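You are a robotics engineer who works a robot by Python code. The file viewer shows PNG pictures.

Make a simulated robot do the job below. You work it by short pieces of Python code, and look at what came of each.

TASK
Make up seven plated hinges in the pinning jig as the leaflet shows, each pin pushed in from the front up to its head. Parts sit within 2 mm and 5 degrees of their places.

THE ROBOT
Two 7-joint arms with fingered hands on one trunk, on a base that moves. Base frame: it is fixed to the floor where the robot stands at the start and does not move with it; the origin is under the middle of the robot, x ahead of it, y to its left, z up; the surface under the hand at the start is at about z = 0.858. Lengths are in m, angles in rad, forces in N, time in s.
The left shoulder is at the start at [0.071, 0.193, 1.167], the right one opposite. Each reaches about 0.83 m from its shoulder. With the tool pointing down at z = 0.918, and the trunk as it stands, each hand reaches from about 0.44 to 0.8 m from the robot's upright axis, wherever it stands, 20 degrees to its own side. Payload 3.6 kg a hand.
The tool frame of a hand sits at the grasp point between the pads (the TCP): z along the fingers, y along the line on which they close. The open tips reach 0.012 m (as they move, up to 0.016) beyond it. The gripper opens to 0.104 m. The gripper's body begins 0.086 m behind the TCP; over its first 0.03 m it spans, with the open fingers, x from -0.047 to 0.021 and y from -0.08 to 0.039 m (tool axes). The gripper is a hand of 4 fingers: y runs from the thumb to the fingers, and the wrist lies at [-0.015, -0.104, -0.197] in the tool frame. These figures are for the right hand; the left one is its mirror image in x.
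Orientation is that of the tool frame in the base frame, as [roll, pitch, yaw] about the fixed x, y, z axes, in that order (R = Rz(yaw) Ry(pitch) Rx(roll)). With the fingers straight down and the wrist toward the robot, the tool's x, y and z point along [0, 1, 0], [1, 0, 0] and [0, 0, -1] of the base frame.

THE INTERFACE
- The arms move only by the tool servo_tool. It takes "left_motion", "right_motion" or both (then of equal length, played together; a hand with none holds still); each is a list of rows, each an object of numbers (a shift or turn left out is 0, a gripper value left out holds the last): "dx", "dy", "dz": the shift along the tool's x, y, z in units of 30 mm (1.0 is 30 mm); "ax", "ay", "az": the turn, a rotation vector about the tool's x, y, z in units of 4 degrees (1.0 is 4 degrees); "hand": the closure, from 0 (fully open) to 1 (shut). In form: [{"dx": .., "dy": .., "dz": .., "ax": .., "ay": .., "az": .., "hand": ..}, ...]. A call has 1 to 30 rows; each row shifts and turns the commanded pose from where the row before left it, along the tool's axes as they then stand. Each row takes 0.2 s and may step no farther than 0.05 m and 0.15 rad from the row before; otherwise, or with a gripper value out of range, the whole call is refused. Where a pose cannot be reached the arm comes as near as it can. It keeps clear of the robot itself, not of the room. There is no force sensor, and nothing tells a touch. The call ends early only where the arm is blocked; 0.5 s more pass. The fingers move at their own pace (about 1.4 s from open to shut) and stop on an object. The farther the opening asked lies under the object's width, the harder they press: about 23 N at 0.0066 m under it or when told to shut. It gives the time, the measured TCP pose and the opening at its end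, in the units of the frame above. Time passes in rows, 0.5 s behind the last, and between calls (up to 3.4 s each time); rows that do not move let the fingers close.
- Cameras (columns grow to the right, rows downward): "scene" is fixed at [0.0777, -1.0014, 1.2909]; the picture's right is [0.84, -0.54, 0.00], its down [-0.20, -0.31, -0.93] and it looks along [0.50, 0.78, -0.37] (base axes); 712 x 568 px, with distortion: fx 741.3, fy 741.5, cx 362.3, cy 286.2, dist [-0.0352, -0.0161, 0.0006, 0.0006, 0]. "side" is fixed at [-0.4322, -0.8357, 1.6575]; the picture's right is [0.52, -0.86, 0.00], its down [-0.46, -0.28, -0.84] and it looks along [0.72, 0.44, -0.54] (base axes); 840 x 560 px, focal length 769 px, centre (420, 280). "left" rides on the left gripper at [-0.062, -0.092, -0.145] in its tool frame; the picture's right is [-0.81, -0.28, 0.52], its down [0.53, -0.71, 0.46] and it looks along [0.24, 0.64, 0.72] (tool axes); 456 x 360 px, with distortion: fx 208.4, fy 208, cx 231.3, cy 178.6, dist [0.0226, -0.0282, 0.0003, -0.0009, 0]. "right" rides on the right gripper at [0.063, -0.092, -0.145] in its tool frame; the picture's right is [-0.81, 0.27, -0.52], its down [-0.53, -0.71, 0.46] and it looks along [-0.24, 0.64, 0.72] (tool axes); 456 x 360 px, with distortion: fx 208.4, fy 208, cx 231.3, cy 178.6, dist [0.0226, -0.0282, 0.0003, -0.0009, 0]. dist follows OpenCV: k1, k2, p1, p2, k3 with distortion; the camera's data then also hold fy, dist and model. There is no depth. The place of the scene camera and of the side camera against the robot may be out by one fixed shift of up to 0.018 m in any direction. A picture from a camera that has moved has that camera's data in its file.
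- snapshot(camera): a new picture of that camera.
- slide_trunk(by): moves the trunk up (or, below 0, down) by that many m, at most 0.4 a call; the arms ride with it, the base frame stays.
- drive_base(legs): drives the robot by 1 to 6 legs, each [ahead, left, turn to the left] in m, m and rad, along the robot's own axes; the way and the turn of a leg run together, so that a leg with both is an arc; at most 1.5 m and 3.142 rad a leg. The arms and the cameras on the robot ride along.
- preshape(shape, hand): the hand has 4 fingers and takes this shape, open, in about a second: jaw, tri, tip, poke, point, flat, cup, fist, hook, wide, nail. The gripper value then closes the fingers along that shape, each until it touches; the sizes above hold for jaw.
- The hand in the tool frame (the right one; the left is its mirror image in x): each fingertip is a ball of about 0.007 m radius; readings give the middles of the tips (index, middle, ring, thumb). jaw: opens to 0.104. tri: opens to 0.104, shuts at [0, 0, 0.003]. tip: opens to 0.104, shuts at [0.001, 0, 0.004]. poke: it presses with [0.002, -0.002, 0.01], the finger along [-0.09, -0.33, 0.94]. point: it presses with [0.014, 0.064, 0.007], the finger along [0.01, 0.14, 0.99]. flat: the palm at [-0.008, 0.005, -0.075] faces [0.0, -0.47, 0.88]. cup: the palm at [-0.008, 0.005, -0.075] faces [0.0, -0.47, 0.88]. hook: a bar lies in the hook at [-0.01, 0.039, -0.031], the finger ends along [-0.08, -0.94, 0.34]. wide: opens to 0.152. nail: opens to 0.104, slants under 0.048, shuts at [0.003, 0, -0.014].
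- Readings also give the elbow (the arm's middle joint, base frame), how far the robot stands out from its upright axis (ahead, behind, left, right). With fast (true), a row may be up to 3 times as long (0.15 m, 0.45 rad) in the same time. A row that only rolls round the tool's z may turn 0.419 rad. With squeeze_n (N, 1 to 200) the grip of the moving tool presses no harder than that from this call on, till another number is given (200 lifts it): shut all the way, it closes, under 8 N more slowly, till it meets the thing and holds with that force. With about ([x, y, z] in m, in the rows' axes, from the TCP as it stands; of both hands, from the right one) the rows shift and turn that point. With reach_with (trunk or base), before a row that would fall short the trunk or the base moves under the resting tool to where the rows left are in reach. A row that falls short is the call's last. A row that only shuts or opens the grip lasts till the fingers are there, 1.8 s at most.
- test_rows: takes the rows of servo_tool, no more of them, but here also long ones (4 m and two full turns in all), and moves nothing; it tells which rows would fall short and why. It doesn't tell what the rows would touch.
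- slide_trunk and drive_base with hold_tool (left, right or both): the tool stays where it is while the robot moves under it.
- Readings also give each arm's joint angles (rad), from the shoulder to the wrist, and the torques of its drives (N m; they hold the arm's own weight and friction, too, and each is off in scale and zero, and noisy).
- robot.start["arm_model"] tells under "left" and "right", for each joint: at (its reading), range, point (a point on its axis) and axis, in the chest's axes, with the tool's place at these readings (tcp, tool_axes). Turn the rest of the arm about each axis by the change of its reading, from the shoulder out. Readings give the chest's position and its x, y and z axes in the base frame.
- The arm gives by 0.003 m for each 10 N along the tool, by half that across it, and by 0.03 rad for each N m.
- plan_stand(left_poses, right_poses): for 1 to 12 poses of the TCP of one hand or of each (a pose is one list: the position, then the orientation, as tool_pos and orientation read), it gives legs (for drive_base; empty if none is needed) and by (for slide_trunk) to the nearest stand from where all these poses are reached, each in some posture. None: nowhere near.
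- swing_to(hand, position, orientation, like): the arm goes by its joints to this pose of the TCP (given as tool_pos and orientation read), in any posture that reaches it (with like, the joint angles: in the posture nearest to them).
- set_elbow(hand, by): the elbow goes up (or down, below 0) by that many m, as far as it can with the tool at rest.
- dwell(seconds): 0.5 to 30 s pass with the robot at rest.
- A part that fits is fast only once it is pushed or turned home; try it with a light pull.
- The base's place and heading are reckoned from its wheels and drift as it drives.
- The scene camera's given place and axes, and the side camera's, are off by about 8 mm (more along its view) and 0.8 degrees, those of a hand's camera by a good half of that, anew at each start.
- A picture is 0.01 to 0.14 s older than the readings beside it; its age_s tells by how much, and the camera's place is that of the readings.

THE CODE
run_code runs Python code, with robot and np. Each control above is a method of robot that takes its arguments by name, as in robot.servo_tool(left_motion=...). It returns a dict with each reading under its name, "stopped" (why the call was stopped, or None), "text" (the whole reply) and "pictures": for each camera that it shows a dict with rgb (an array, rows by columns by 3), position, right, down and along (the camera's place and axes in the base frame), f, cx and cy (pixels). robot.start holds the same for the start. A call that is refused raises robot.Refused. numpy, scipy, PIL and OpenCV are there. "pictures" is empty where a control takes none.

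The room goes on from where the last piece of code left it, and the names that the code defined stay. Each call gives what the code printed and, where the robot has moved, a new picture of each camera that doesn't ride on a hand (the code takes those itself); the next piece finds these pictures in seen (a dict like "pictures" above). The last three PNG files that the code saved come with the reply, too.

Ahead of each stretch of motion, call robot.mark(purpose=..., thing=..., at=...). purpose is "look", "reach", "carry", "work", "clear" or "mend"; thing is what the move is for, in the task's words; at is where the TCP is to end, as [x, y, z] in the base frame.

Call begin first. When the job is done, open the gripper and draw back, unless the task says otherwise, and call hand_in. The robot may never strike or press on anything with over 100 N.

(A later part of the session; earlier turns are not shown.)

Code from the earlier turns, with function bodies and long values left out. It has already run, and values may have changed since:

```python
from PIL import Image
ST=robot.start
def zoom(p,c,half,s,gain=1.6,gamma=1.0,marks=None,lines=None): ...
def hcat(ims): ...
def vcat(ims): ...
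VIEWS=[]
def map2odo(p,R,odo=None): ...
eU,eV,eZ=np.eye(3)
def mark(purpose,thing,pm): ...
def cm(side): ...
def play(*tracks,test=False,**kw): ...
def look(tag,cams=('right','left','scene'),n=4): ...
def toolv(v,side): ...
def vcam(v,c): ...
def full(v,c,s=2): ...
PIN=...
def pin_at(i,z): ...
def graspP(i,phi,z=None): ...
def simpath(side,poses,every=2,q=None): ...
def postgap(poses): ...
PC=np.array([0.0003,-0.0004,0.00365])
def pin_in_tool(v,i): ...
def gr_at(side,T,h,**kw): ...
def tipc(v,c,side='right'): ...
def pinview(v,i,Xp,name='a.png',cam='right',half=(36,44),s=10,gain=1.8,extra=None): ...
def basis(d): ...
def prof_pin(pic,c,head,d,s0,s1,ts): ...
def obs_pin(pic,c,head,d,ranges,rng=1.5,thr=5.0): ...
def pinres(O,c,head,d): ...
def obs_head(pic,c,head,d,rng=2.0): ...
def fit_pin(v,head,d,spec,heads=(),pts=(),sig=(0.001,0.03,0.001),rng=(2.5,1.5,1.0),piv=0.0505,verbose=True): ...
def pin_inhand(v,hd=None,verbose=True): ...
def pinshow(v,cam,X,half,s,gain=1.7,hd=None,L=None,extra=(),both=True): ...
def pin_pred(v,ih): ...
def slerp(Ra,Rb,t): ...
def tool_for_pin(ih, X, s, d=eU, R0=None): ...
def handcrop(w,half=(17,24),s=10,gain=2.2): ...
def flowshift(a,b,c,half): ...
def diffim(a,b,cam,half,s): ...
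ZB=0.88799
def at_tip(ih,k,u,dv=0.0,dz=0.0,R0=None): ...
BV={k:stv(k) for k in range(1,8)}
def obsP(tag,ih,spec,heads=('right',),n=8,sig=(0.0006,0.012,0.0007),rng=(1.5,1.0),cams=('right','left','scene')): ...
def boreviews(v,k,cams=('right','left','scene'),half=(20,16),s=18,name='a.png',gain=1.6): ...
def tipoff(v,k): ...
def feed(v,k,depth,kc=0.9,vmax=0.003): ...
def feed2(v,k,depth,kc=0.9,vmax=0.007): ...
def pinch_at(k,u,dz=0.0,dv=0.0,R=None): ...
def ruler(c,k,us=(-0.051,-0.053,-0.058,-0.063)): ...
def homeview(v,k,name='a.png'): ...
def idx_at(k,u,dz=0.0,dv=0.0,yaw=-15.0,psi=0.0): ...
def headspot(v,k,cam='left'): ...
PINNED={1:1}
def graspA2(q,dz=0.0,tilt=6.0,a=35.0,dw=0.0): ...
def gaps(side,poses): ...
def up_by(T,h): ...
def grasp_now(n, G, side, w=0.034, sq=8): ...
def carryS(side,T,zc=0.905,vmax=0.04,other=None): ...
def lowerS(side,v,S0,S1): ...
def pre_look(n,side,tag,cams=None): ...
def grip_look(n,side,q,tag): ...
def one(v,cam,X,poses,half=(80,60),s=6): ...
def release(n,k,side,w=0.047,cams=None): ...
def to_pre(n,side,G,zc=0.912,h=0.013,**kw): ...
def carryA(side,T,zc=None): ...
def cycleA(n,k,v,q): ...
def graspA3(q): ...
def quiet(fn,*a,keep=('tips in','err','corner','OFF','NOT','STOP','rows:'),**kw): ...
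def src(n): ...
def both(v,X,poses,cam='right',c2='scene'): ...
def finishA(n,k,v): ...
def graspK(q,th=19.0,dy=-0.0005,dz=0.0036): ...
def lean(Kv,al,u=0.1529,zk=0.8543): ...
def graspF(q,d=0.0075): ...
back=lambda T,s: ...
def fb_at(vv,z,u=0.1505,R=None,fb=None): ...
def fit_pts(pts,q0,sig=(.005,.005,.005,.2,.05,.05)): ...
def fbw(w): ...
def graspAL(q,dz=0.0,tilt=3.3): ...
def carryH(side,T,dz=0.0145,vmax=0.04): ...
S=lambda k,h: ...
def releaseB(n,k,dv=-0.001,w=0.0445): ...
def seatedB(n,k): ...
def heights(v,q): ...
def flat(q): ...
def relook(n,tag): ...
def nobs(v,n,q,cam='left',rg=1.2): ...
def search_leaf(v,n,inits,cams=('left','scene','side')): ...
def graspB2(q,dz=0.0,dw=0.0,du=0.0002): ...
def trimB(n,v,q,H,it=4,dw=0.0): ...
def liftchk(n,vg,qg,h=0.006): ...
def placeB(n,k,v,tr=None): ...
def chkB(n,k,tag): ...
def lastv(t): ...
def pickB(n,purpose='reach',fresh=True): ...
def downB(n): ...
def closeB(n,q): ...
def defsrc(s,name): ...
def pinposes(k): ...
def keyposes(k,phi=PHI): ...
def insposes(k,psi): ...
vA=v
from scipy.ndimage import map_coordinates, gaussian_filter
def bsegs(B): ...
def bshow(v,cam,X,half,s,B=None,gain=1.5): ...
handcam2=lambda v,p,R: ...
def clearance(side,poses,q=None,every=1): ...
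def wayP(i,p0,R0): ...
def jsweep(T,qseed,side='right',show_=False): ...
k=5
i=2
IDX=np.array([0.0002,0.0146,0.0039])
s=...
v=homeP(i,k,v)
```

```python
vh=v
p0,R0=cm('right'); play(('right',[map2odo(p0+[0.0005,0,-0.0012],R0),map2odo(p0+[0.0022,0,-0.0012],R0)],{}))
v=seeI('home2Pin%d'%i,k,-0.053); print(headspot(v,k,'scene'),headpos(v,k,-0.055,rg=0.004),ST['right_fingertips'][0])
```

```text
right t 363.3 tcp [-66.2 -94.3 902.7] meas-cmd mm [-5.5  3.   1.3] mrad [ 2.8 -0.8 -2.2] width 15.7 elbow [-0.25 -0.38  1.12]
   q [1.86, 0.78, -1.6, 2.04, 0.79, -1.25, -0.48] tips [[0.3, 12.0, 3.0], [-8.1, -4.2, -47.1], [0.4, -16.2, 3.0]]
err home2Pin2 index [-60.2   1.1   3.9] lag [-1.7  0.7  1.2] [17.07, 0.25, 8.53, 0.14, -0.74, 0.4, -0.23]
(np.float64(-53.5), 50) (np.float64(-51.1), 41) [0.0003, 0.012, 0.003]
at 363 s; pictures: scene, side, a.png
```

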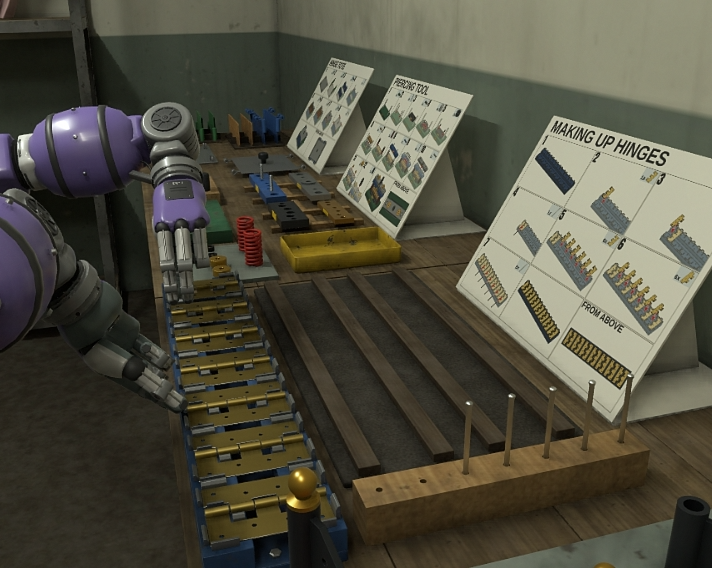

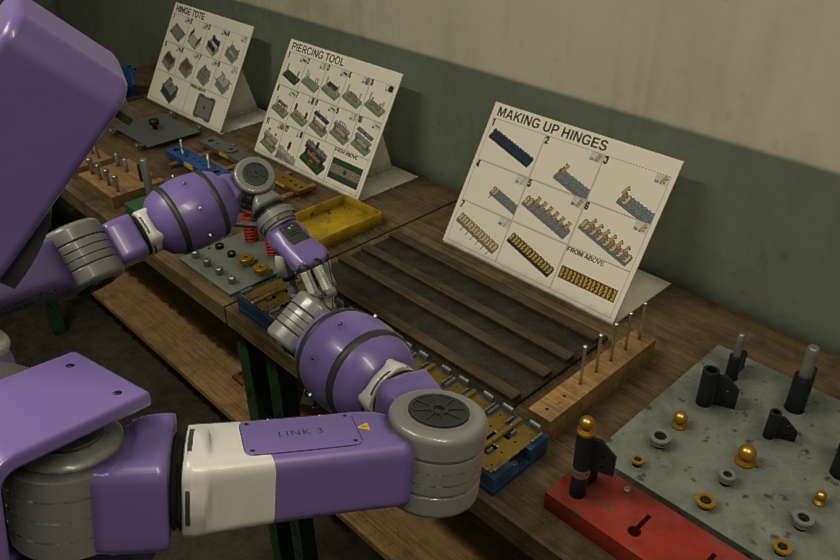

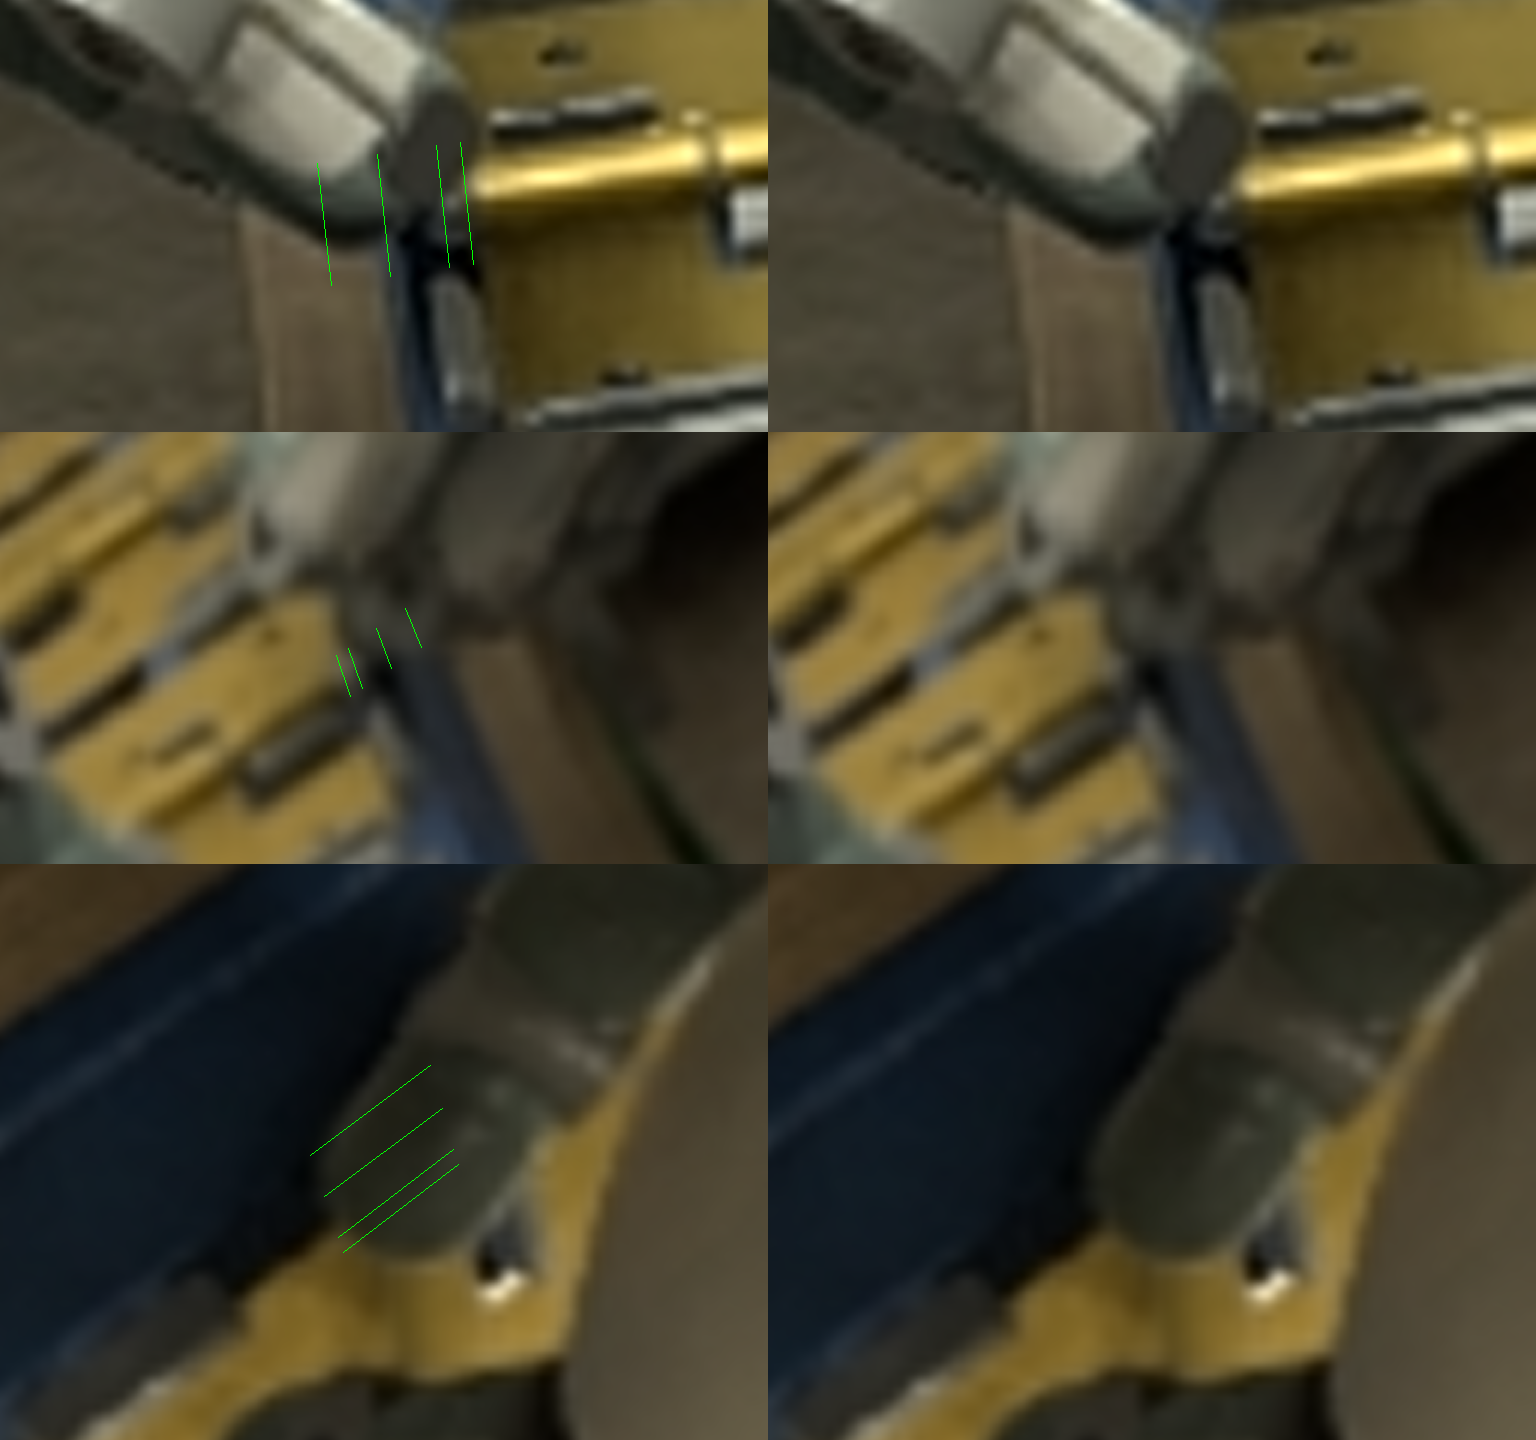

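```python
p0,R0=cm('right'); mark('clear','pin',p0+[-0.02,0,0.004]); play(('right',[map2odo(p0+[-0.007,0,0.001],R0),map2odo(p0+[-0.02,0,0.004],R0)],{}))
v=seeI('offPin%d'%i,k,-0.053); print(headspot(v,k,'scene'),headpos(v,k,-0.055,rg=0.004))
vp=lastv('pushPin2'); c=vcam(v,'scene')
ims=[zoom(vp['scene'],c.proj(np.array([-0.058,BV[k],ZB])),(16,10),24,1.5,lines=ruler(c,k)),zoom(v['scene'],c.proj(np.array([-0.058,BV[k],ZB])),(16,10),24,1.5,lines=ruler(c,k))]
ims2=[zoom(v['scene'],c.proj(PIN[3]['head']),(16,10),24,1.5),zoom(v['scene'],c.proj(np.array([0.05,BV[k],ZB])),(16,10),24,1.5)]
vcat([hcat(ims),hcat(ims2)]).save('b.png'); print(headpos(vp,k,-0.0625,rg=0.003))
```

```text
right t 364.1 tcp [-83.9 -93.9 905. ] meas-cmd mm [-3.3  3.5 -0.4] mrad [ 2.8 -0.8 -4.2] width 16.7 elbow [-0.25 -0.38  1.12]
   q [1.86, 0.8, -1.59, 2.12, 0.77, -1.3, -0.44] tips [[-0.5, 16.8, 3.5], [-8.1, -4.2, -47.1], [0.4, -16.2, 3.0]]
err offPin2 index [-78.2   0.4   7.2] lag [0.3 0.  0.5] [17.76, -0.44, 8.81, 0.71, -0.42, 0.03, -0.13]
(np.float64(-53.3), 224) (np.float64(-53.3), 168)
(np.float64(-62.4), 175)
at 364 s; pictures: scene, side, a.png, b.png
```

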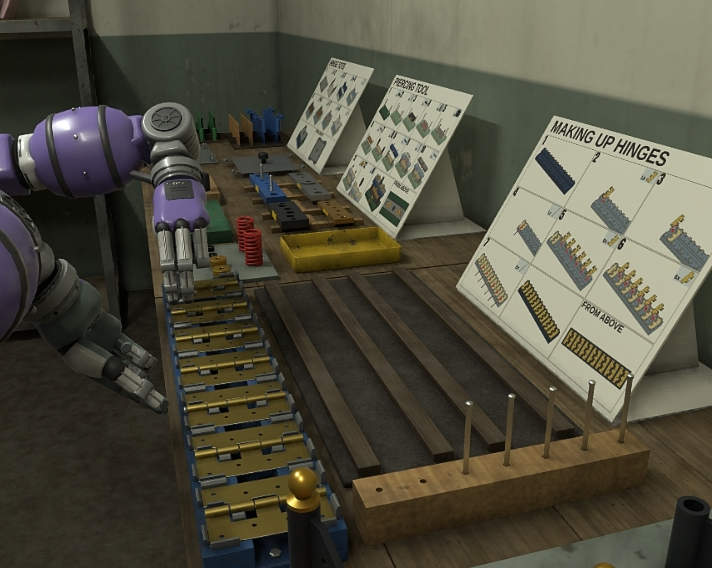

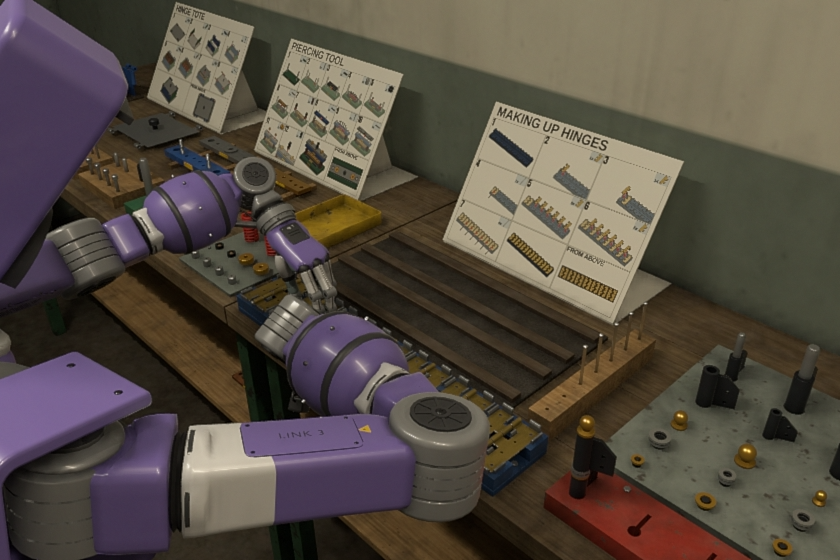

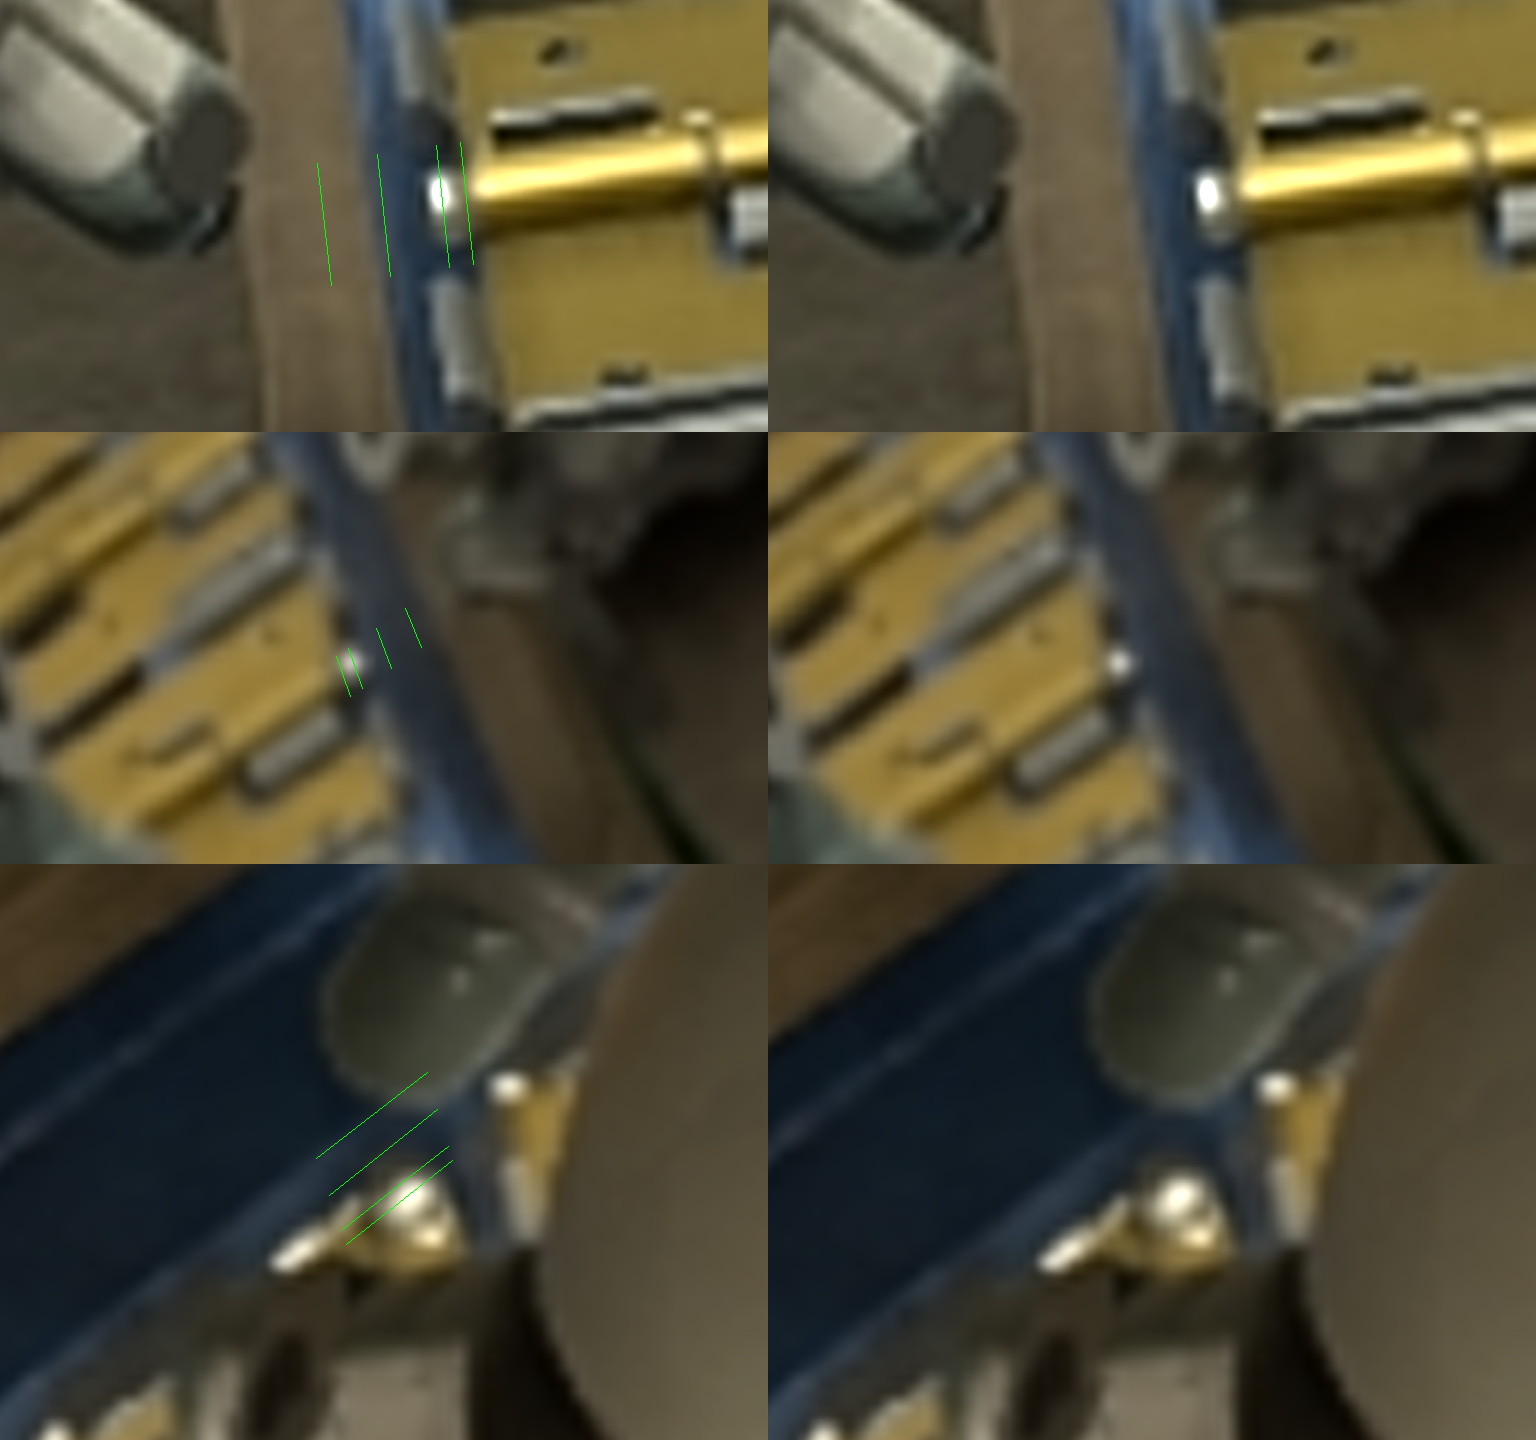

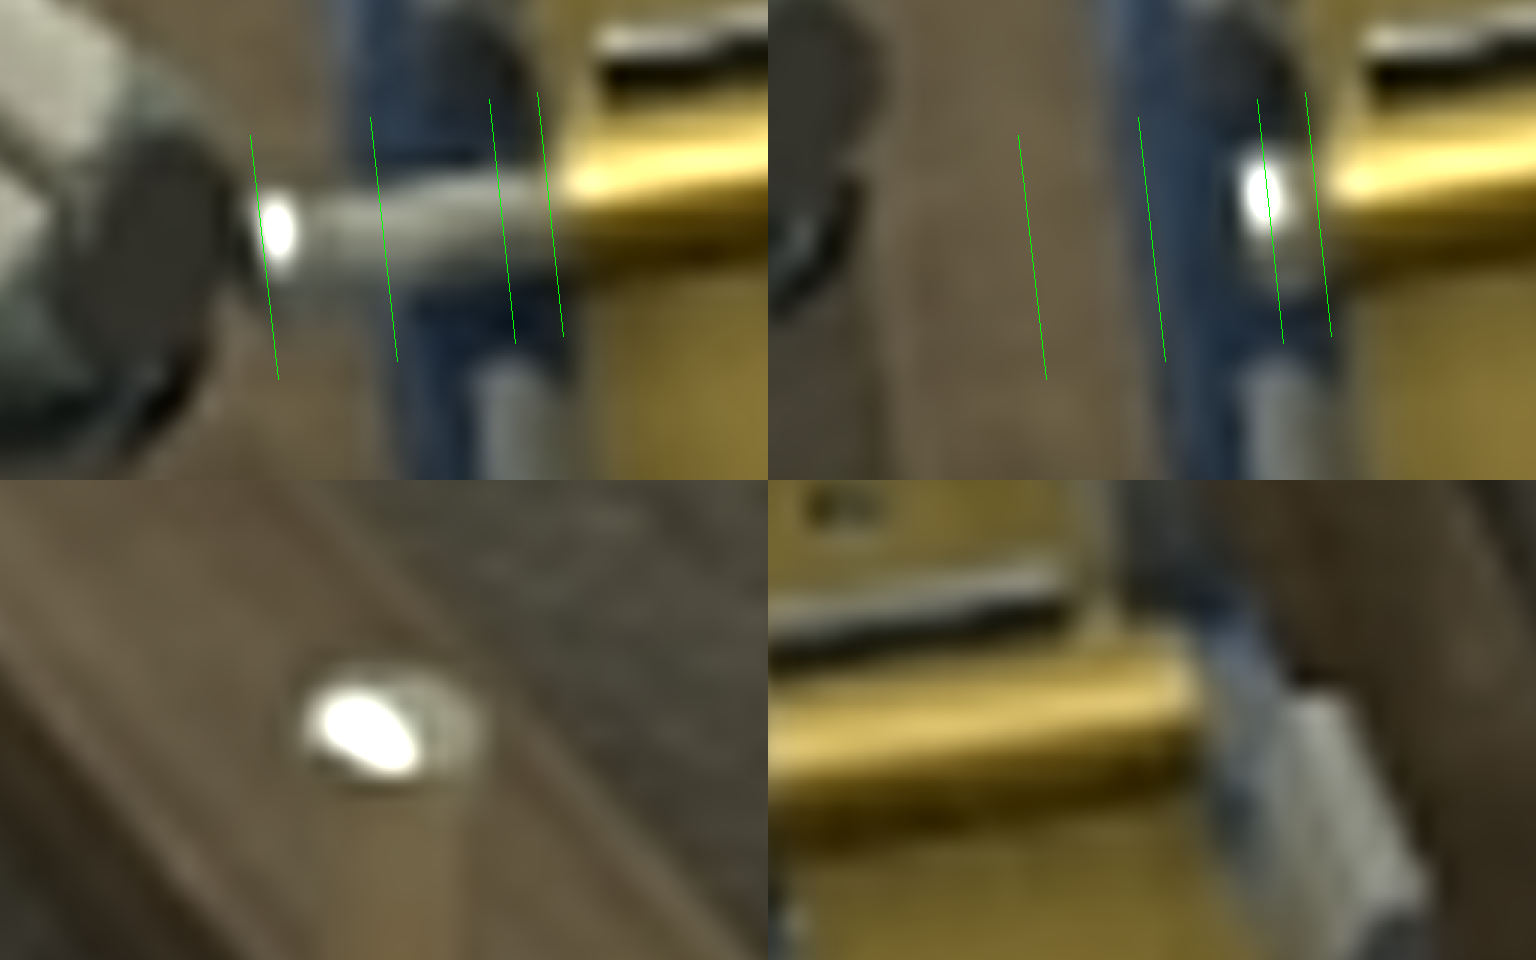

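```python
vb=lastv('behindPin2'); c=vcam(vb,'scene')
def rect(v,cam,k,u0,s=40,L=0.012,gain=1.6,dz0=0):
    c=vcam(v,cam); n_=np.array([0,BV[k],ZB])-c.C; n_[0]=0; n_/=np.linalg.norm(n_); up=np.cross(eU,n_); up*=np.sign(up[2])
    uu,ww=np.meshgrid(np.arange(-L/2,L,1e-3/s),np.arange(0.007,-0.007,-1e-3/s)); X=np.array([u0,BV[k],ZB+dz0])+uu[...,None]*eU+ww[...,None]*up; P=c.proj(X.reshape(-1,3))
    a=np.asarray(v[cam]['flt'],float); o=np.stack([map_coordinates(a[...,j],[P[:,1],P[:,0]],order=3).reshape(uu.shape) for j in range(3)],-1)
    o=np.clip(o*gain,0,255).astype(np.uint8)
    for m in range(int(-L/2*1000),int(L*1000)): o[-12-(12 if m%5==0 else 0):,int((m+L/2*1000)*s)]=(0,255,0)
    return Image.fromarray(o)
print(headpos(vb,k,-0.120,rg=0.003))
r1=hcat([rect(vb,'scene',5,headpos(vb,k,-0.120,rg=0.003)[0]/1000,dz0=-0.0018),rect(v,'scene',5,-0.0533)])
vh1=lastv('homePin1'); print([x['tag'] for x in VIEWS[VIEWS.index(vh1):VIEWS.index(vh1)+3]] if False else '')
r2=hcat([rect(v,'scene',1,-0.0533),rect(v,'scene',6,-0.0533)])
vcat([r1,r2]).save('a.png')
p,R=toolv(v,'right'); c0=vcam(v,'right').proj(p+R@IDX)
hcat([zoom(lastv(t)['right'],c0,(16,20),12,2.5,marks=None) for t in ('behindPin2','pushPin2','homePin2','home2Pin2')]+[]).save('b.png')
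```

```text
(np.float64(-120.0), 156)
at 364 s; pictures: a.png, b.png
```

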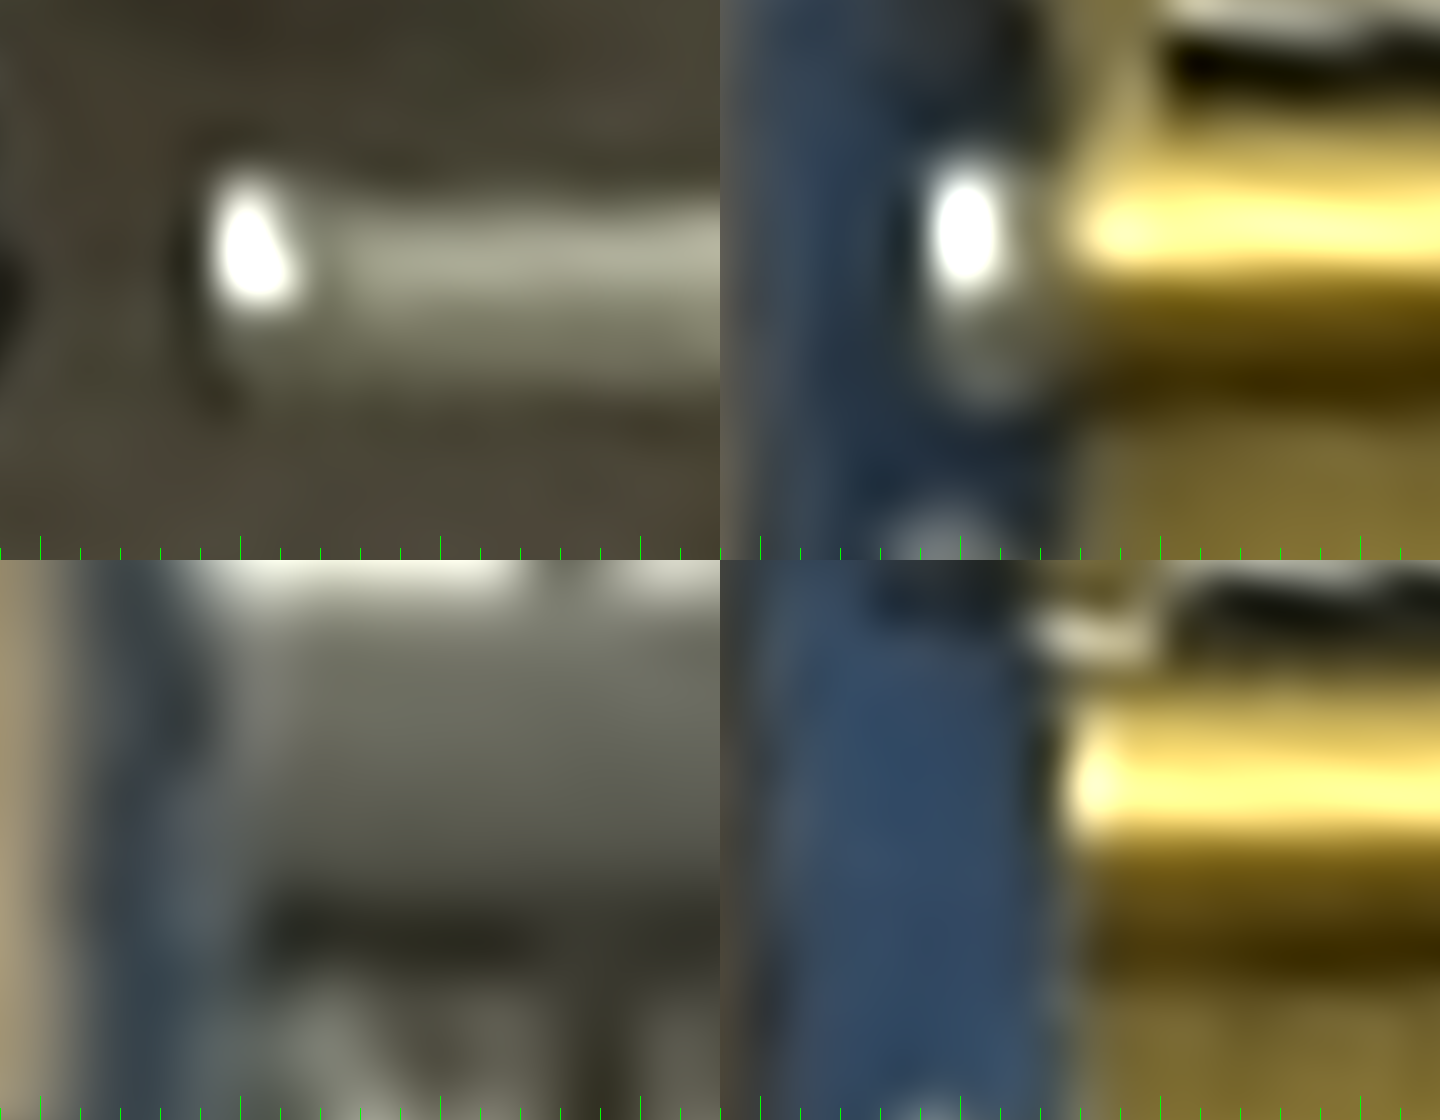

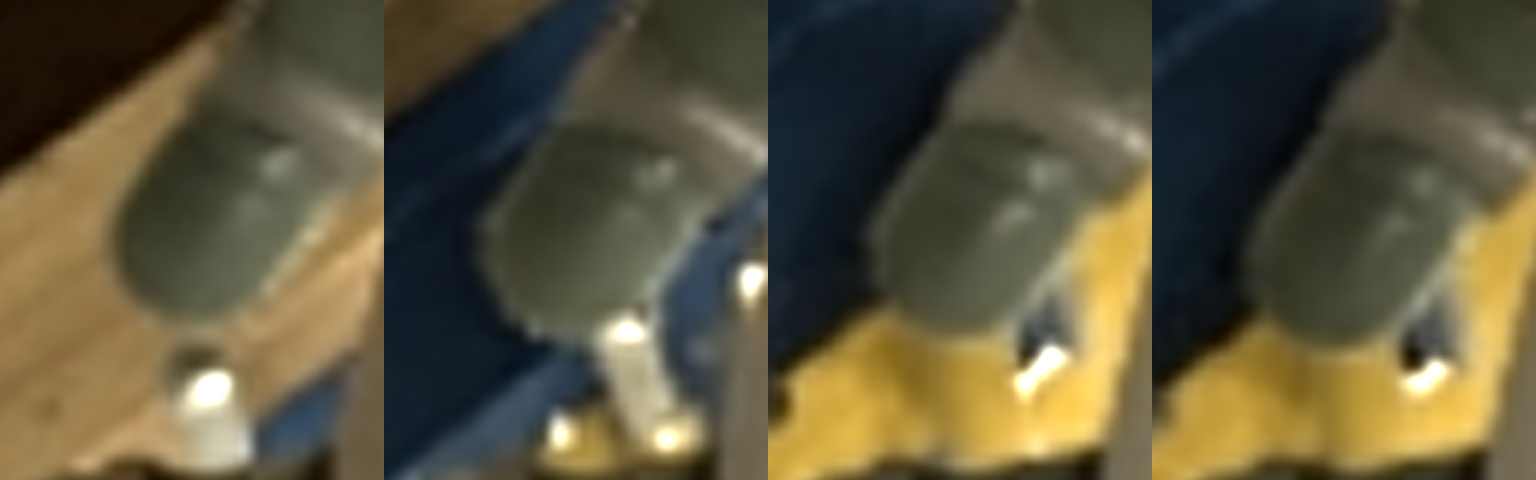

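```python
print('left cam',headspot(v,5,'left'), PINNED)
s='''
def fetchP(i,run=True,phi=None,start=None,extra=(),mid=None):
    p0,R0=cm('right'); T=gripT(i,phi); h=T[1]@OUT; PRE=(T[0]-0.017*h,T[1])
    if mid is None: mid=np.array([-0.02,max(0.5*(p0[1]+T[0][1])-0.02,-0.235),0.985])
    w=[(p0+[-0.016,0,0.004],R0)] if p0[0]>-0.075 else []
    w+=[(np.r_[min(p0[0],-0.088),p0[1],0.945],R0),(mid,M1),(PRE[0]+[-0.045,-0.002,0.04],T[1]),(PRE[0]-0.012*h+[0,0,0.003],T[1]),PRE]
    a=plan2([(p0,R0)]+w,vmax=0.055,wmax=0.27,acc=0.014,blend=0.007,vstart=0.006,vend=0.005); tr=('right',[map2odo(*x) for x in a],{})
    g=gaps('right',tr[1]); cl=clearance('right',tr[1]); print('err path',len(a),g,cl)
    r=play(tr,*extra,test=True,fast=True)
    if not(run and 'every row' in r['text'] and g['post']>22 and g['pins']>5 and cl['arm_post']>25 and cl['err']<0.002): print('NOT RUN'); return None
    mark('reach','pin',T[0]); play(tr,*extra,fast=True)
    v=look('prePin%d'%i,('right','scene'),n=6); locateP(v,i,rngs=(6,3,1.5),sig=(0.003,0.005)); pin_err(v,i)
    bshow(v,'right',PIN[i]['foot']+[0.03,0,0.015],(100,70),5).save('b.png'); return v
'''
defsrc(s,'fetchP_v1')
PINNED.add(5) if isinstance(PINNED,set) else (PINNED.append(5) if isinstance(PINNED,list) else PINNED.update({5:True}))
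i=3;k=6
v=fetchP(i)
```

```text
left cam (np.float64(-53.3), 108) {1: 1}
err path 18 {'post': 35, 'pins': 9} {'arm_post': 104, 'margin': np.float64(0.22), 'err': np.float64(0.0), 'dq': np.float64(0.31), 'q': [1.3, 0.48, -0.49, 1.24, -0.14, -1.32, 2.08], 'elbow': [-0.28, -0.32, 0.99]}
18 rows: every row is in reach
right t 368.2 tcp [ 151.1 -280.   913.4] meas-cmd mm [-4.8  0.9  0.5] mrad [ 1.2  3.1 -9.5] width 16.2 elbow [-0.27 -0.35  1.02]
   q [1.39, 0.6, -0.75, 1.26, 0.03, -1.35, 2.25] tips [[-0.4, 14.7, 4.1], [-8.1, -4.2, -47.1], [0.4, -16.2, 3.0]]
err locP [ 1.55  0.04  1.32  3.33  1.81 -1.32] sd [0.42 0.31 0.61] {'L': 49, 'R': 18, 'B': 3, 'S': 41} rms 0.21 heads [[-1.6, 0.9], [0.6, -0.1], [0.3, -0.1], [0.4, 0.2], [-0.0, 0.1]]
err pin [15.46 -0.29  1.32]
at 368 s; pictures: scene, side, b.png
```

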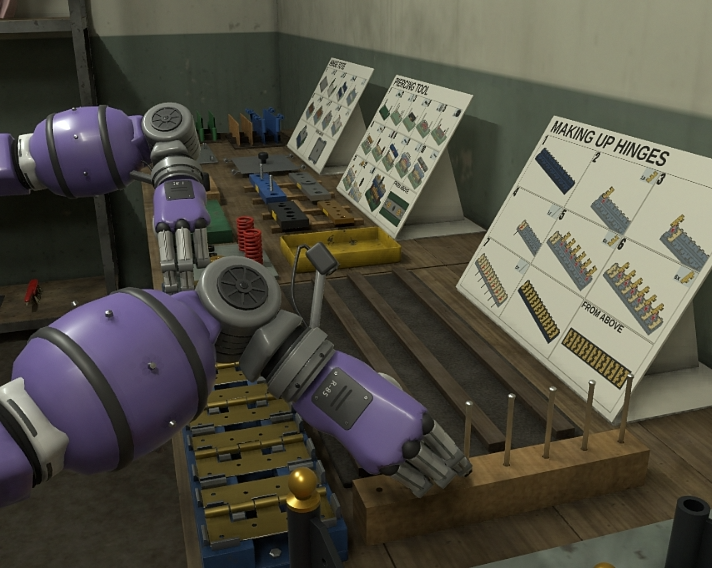

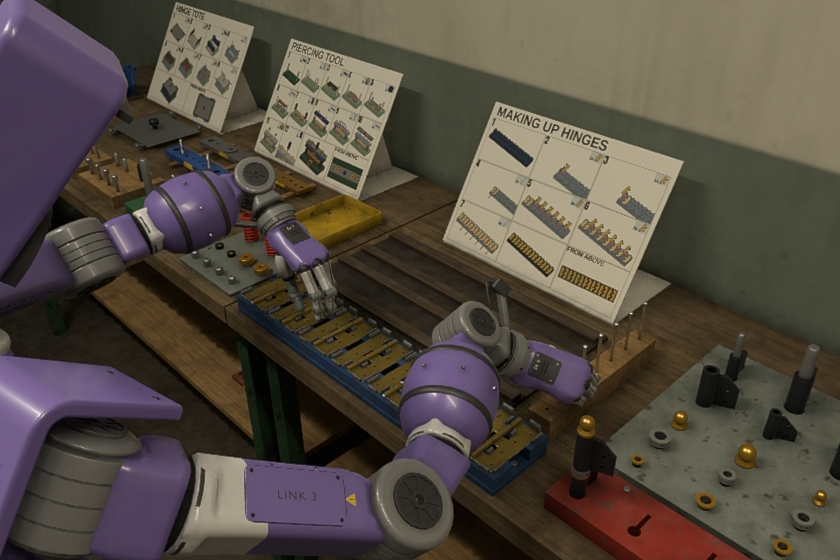

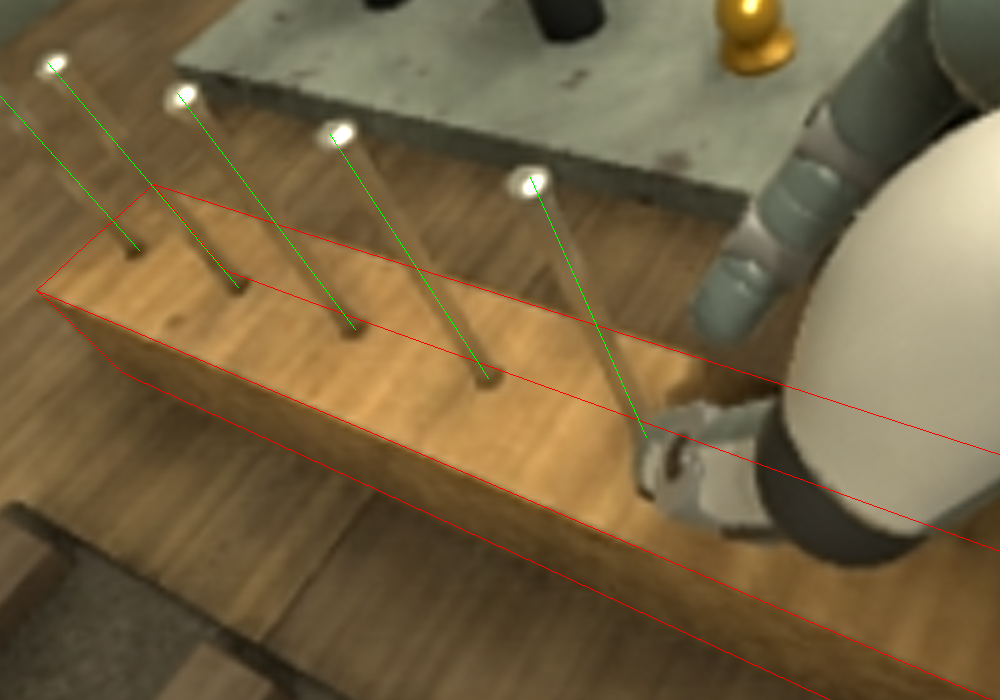

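```python
PIN[3]['head']=PIN[3]['head']+[0.0005,0.0007,0]
s='''
def gripok(v,ih):
    f=np.array(ST['right_fingertips']); return 0.0128<f[0,1]-f[3,1]<0.0185 and abs(f[0,0]-f[3,0])<0.003
def hoverP(i,k,ih0):
    v,ih=seeP('hovPin%d'%i,k,ih0,sig=(0.0009,0.03,0.001),rng=(2.5,1.5,1.0),lsig=0.003); return v,ih
'''
defsrc(s,'hoverP_v1')
IH0=(PC+0.0003*OUT+[0,0.0,0]+0.0505*np.array([np.sqrt(.5),0,-np.sqrt(.5)]),np.array([-np.sqrt(.5),-0.015,np.sqrt(.5)])/np.sqrt(1+0.015**2))
v,ih,ok=quiet(takeP,i,v,keep=('err pin','OFF','in hand')); print(ok,ST['right_grip_width'],ST['right_fingertips'])
pinpic(v).save('b.png')
if ok and gripok(v,ih):
    if carryP(i,k,IH0): v,ih=quiet(hoverP,i,k,IH0,keep=('err','in hand','pin head'))
```

```text
err pin [0.47 0.36 0.14]
err pin [ 0.74 -0.6   0.38]
  t 370.5 in hand: s 50.12 roll-out 1.24 y -1.40 | a 45.25 yaw 0.38
True 0.0002 [[0.0022, 0.0044, 0.003], [-0.0077, -0.0031, -0.0513], [-0.0256, -0.0071, -0.0586], [0.0003, -0.0098, 0.0028]]
23 {'post': 52, 'pins': 32} {'arm_post': 99, 'margin': np.float64(0.13), 'err': np.float64(0.0), 'dq': np.float64(0.3), 'q': [1.51, 1.05, -1.31, 2.32, 0.65, -1.33, -0.57], 'elbow': [-0.31, -0.46, 1.08]} drift in hole 0.00
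23 rows: every row is in reach
right t 375.6 tcp [-124.9 -167.5  887.4] meas-cmd mm [-4.8  4.3 -2.5] mrad [-0.9 -2.1 -6.6] width 0.2 elbow [-0.31 -0.45  1.09]
   q [1.62, 1.05, -1.46, 2.33, 0.64, -1.31, -0.49] tips [[1.9, 2.9, 4.8], [-8.9, -3.1, -54.5], [-1.4, -4.1, 3.1]]
pin head [-169.39 -173.41  886.37] tip [ -64.19 -173.69  886.51] dir [ 1.     -0.0026  0.0012] sd [0.9  0.9  1.71 1.71 1.  ] {'right': 0, 'left': 0, 'scene': 0} {'right': None} rms nan
  t 375.6 in hand: s 50.49 roll-out 0.30 y -0.76 | a 45.00 yaw -0.86
err hand [-1.2  0.9 -1.5  2.1 -1.3 -2.6] tip [-13.19   0.78  -1.48] dir [-0.1  0.1]
at 376 s; pictures: scene, side, b.png, a.png
```

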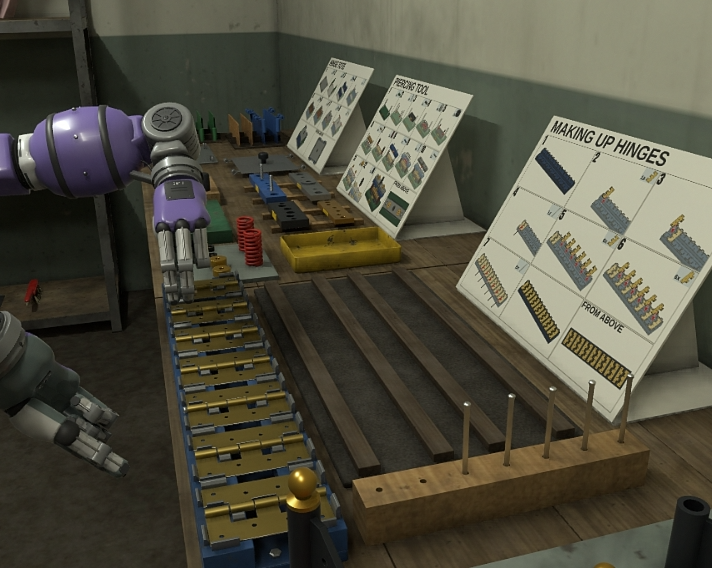

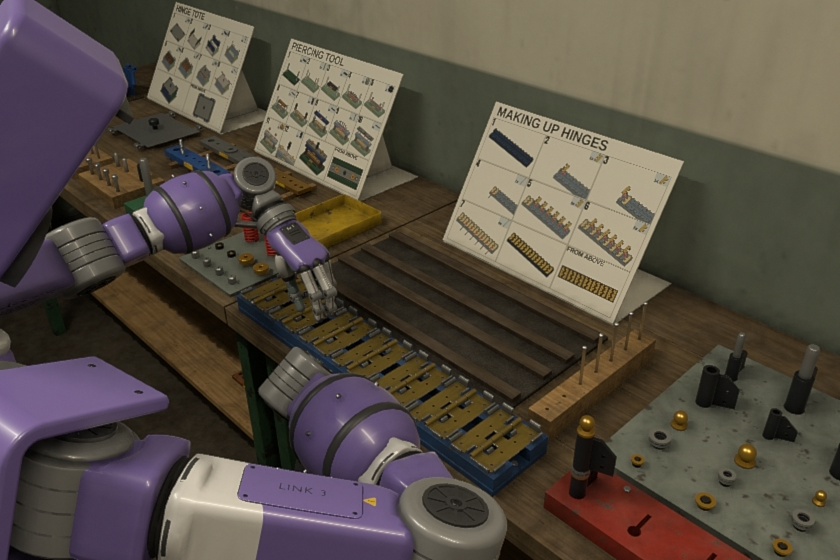

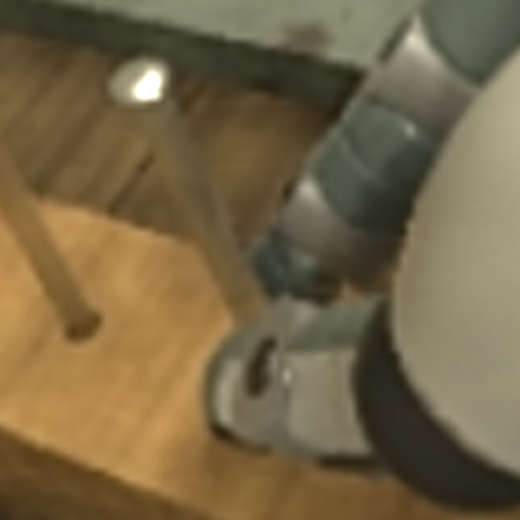

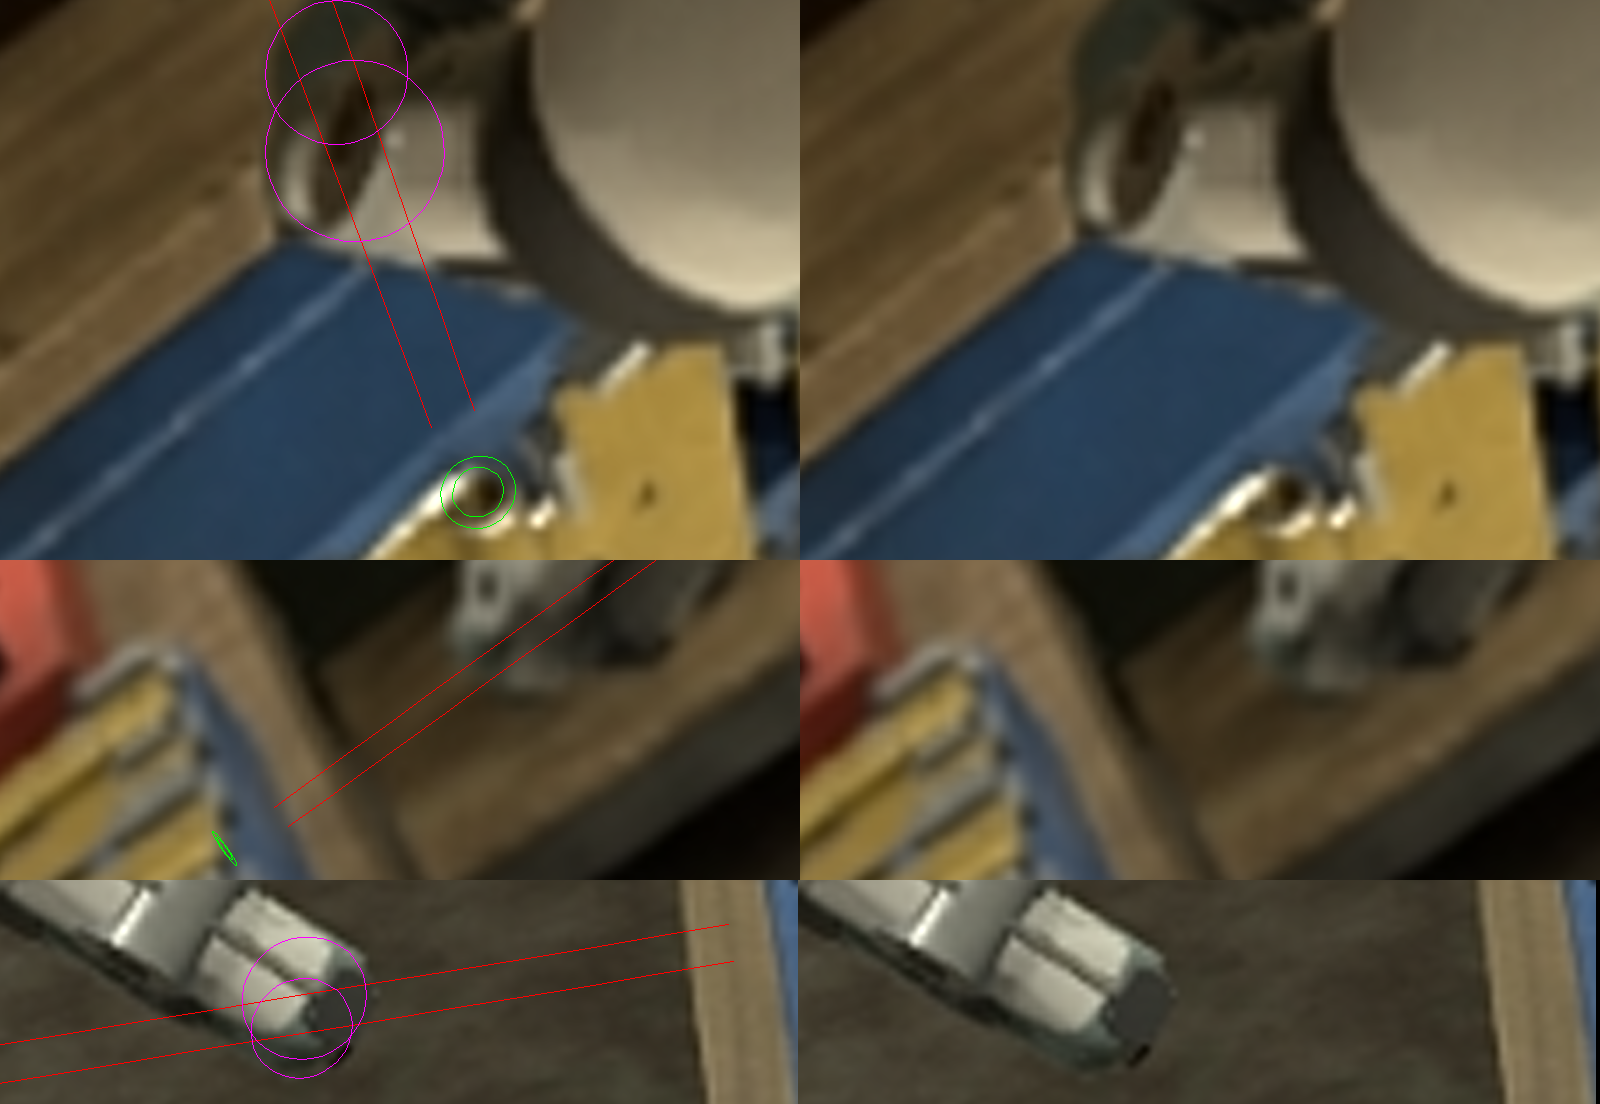

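```python
PIN[3]=dict(head=np.array([0.17525,-0.2752,0.9611]),foot=np.array([0.17570446,-0.27540506,0.8898])); PIN=dict(sorted(PIN.items()))
vs=look('pinsAgain',('scene','side'),n=8)
def head_px(v,j,cam='scene'):
    c=vcam(v,cam); I=np.asarray(v[cam]['flt'],float).min(2); p=c.proj(PIN[j]['head']); x,y=np.round(p).astype(int); w=gaussian_filter(I,0.8)[y-5:y+6,x-6:x+7]; yy,xx=np.unravel_index(w.argmax(),w.shape); x,y=x-6+xx,y-5+yy
    w=I[y-3:y+4,x-4:x+5]; w=np.maximum(w-0.6*w.max(),0); yy,xx=np.mgrid[y-3:y+4,x-4:x+5]; return np.round(np.array([(w*xx).sum(),(w*yy).sum()])/w.sum()-p,2)
for j in (3,4,5): print(j,head_px(vA,j),head_px(vs,j),head_px(vA,j,'side'),head_px(vs,j,'side'))
hcat([pinpic(lastv(t),(30,32),6.3) for t in ('gripPin1','gripPin2','atPin3','gripPin3')]).save('a.png')
bshow(vs,'scene',[0.19,-0.275,0.925],(70,50),8).save('b.png')
```

```text
3 [-0.72  1.06] [-3.06  1.97] [-0.08  0.92] [-0.94  1.66]
4 [-1.44  1.13] [-1.44  1.13] [-0.36  1.04] [-0.36  1.04]
5 [-1.18  0.9 ] [-1.18  0.91] [-0.67  0.8 ] [-0.68  0.81]
at 376 s; pictures: a.png, b.png
```

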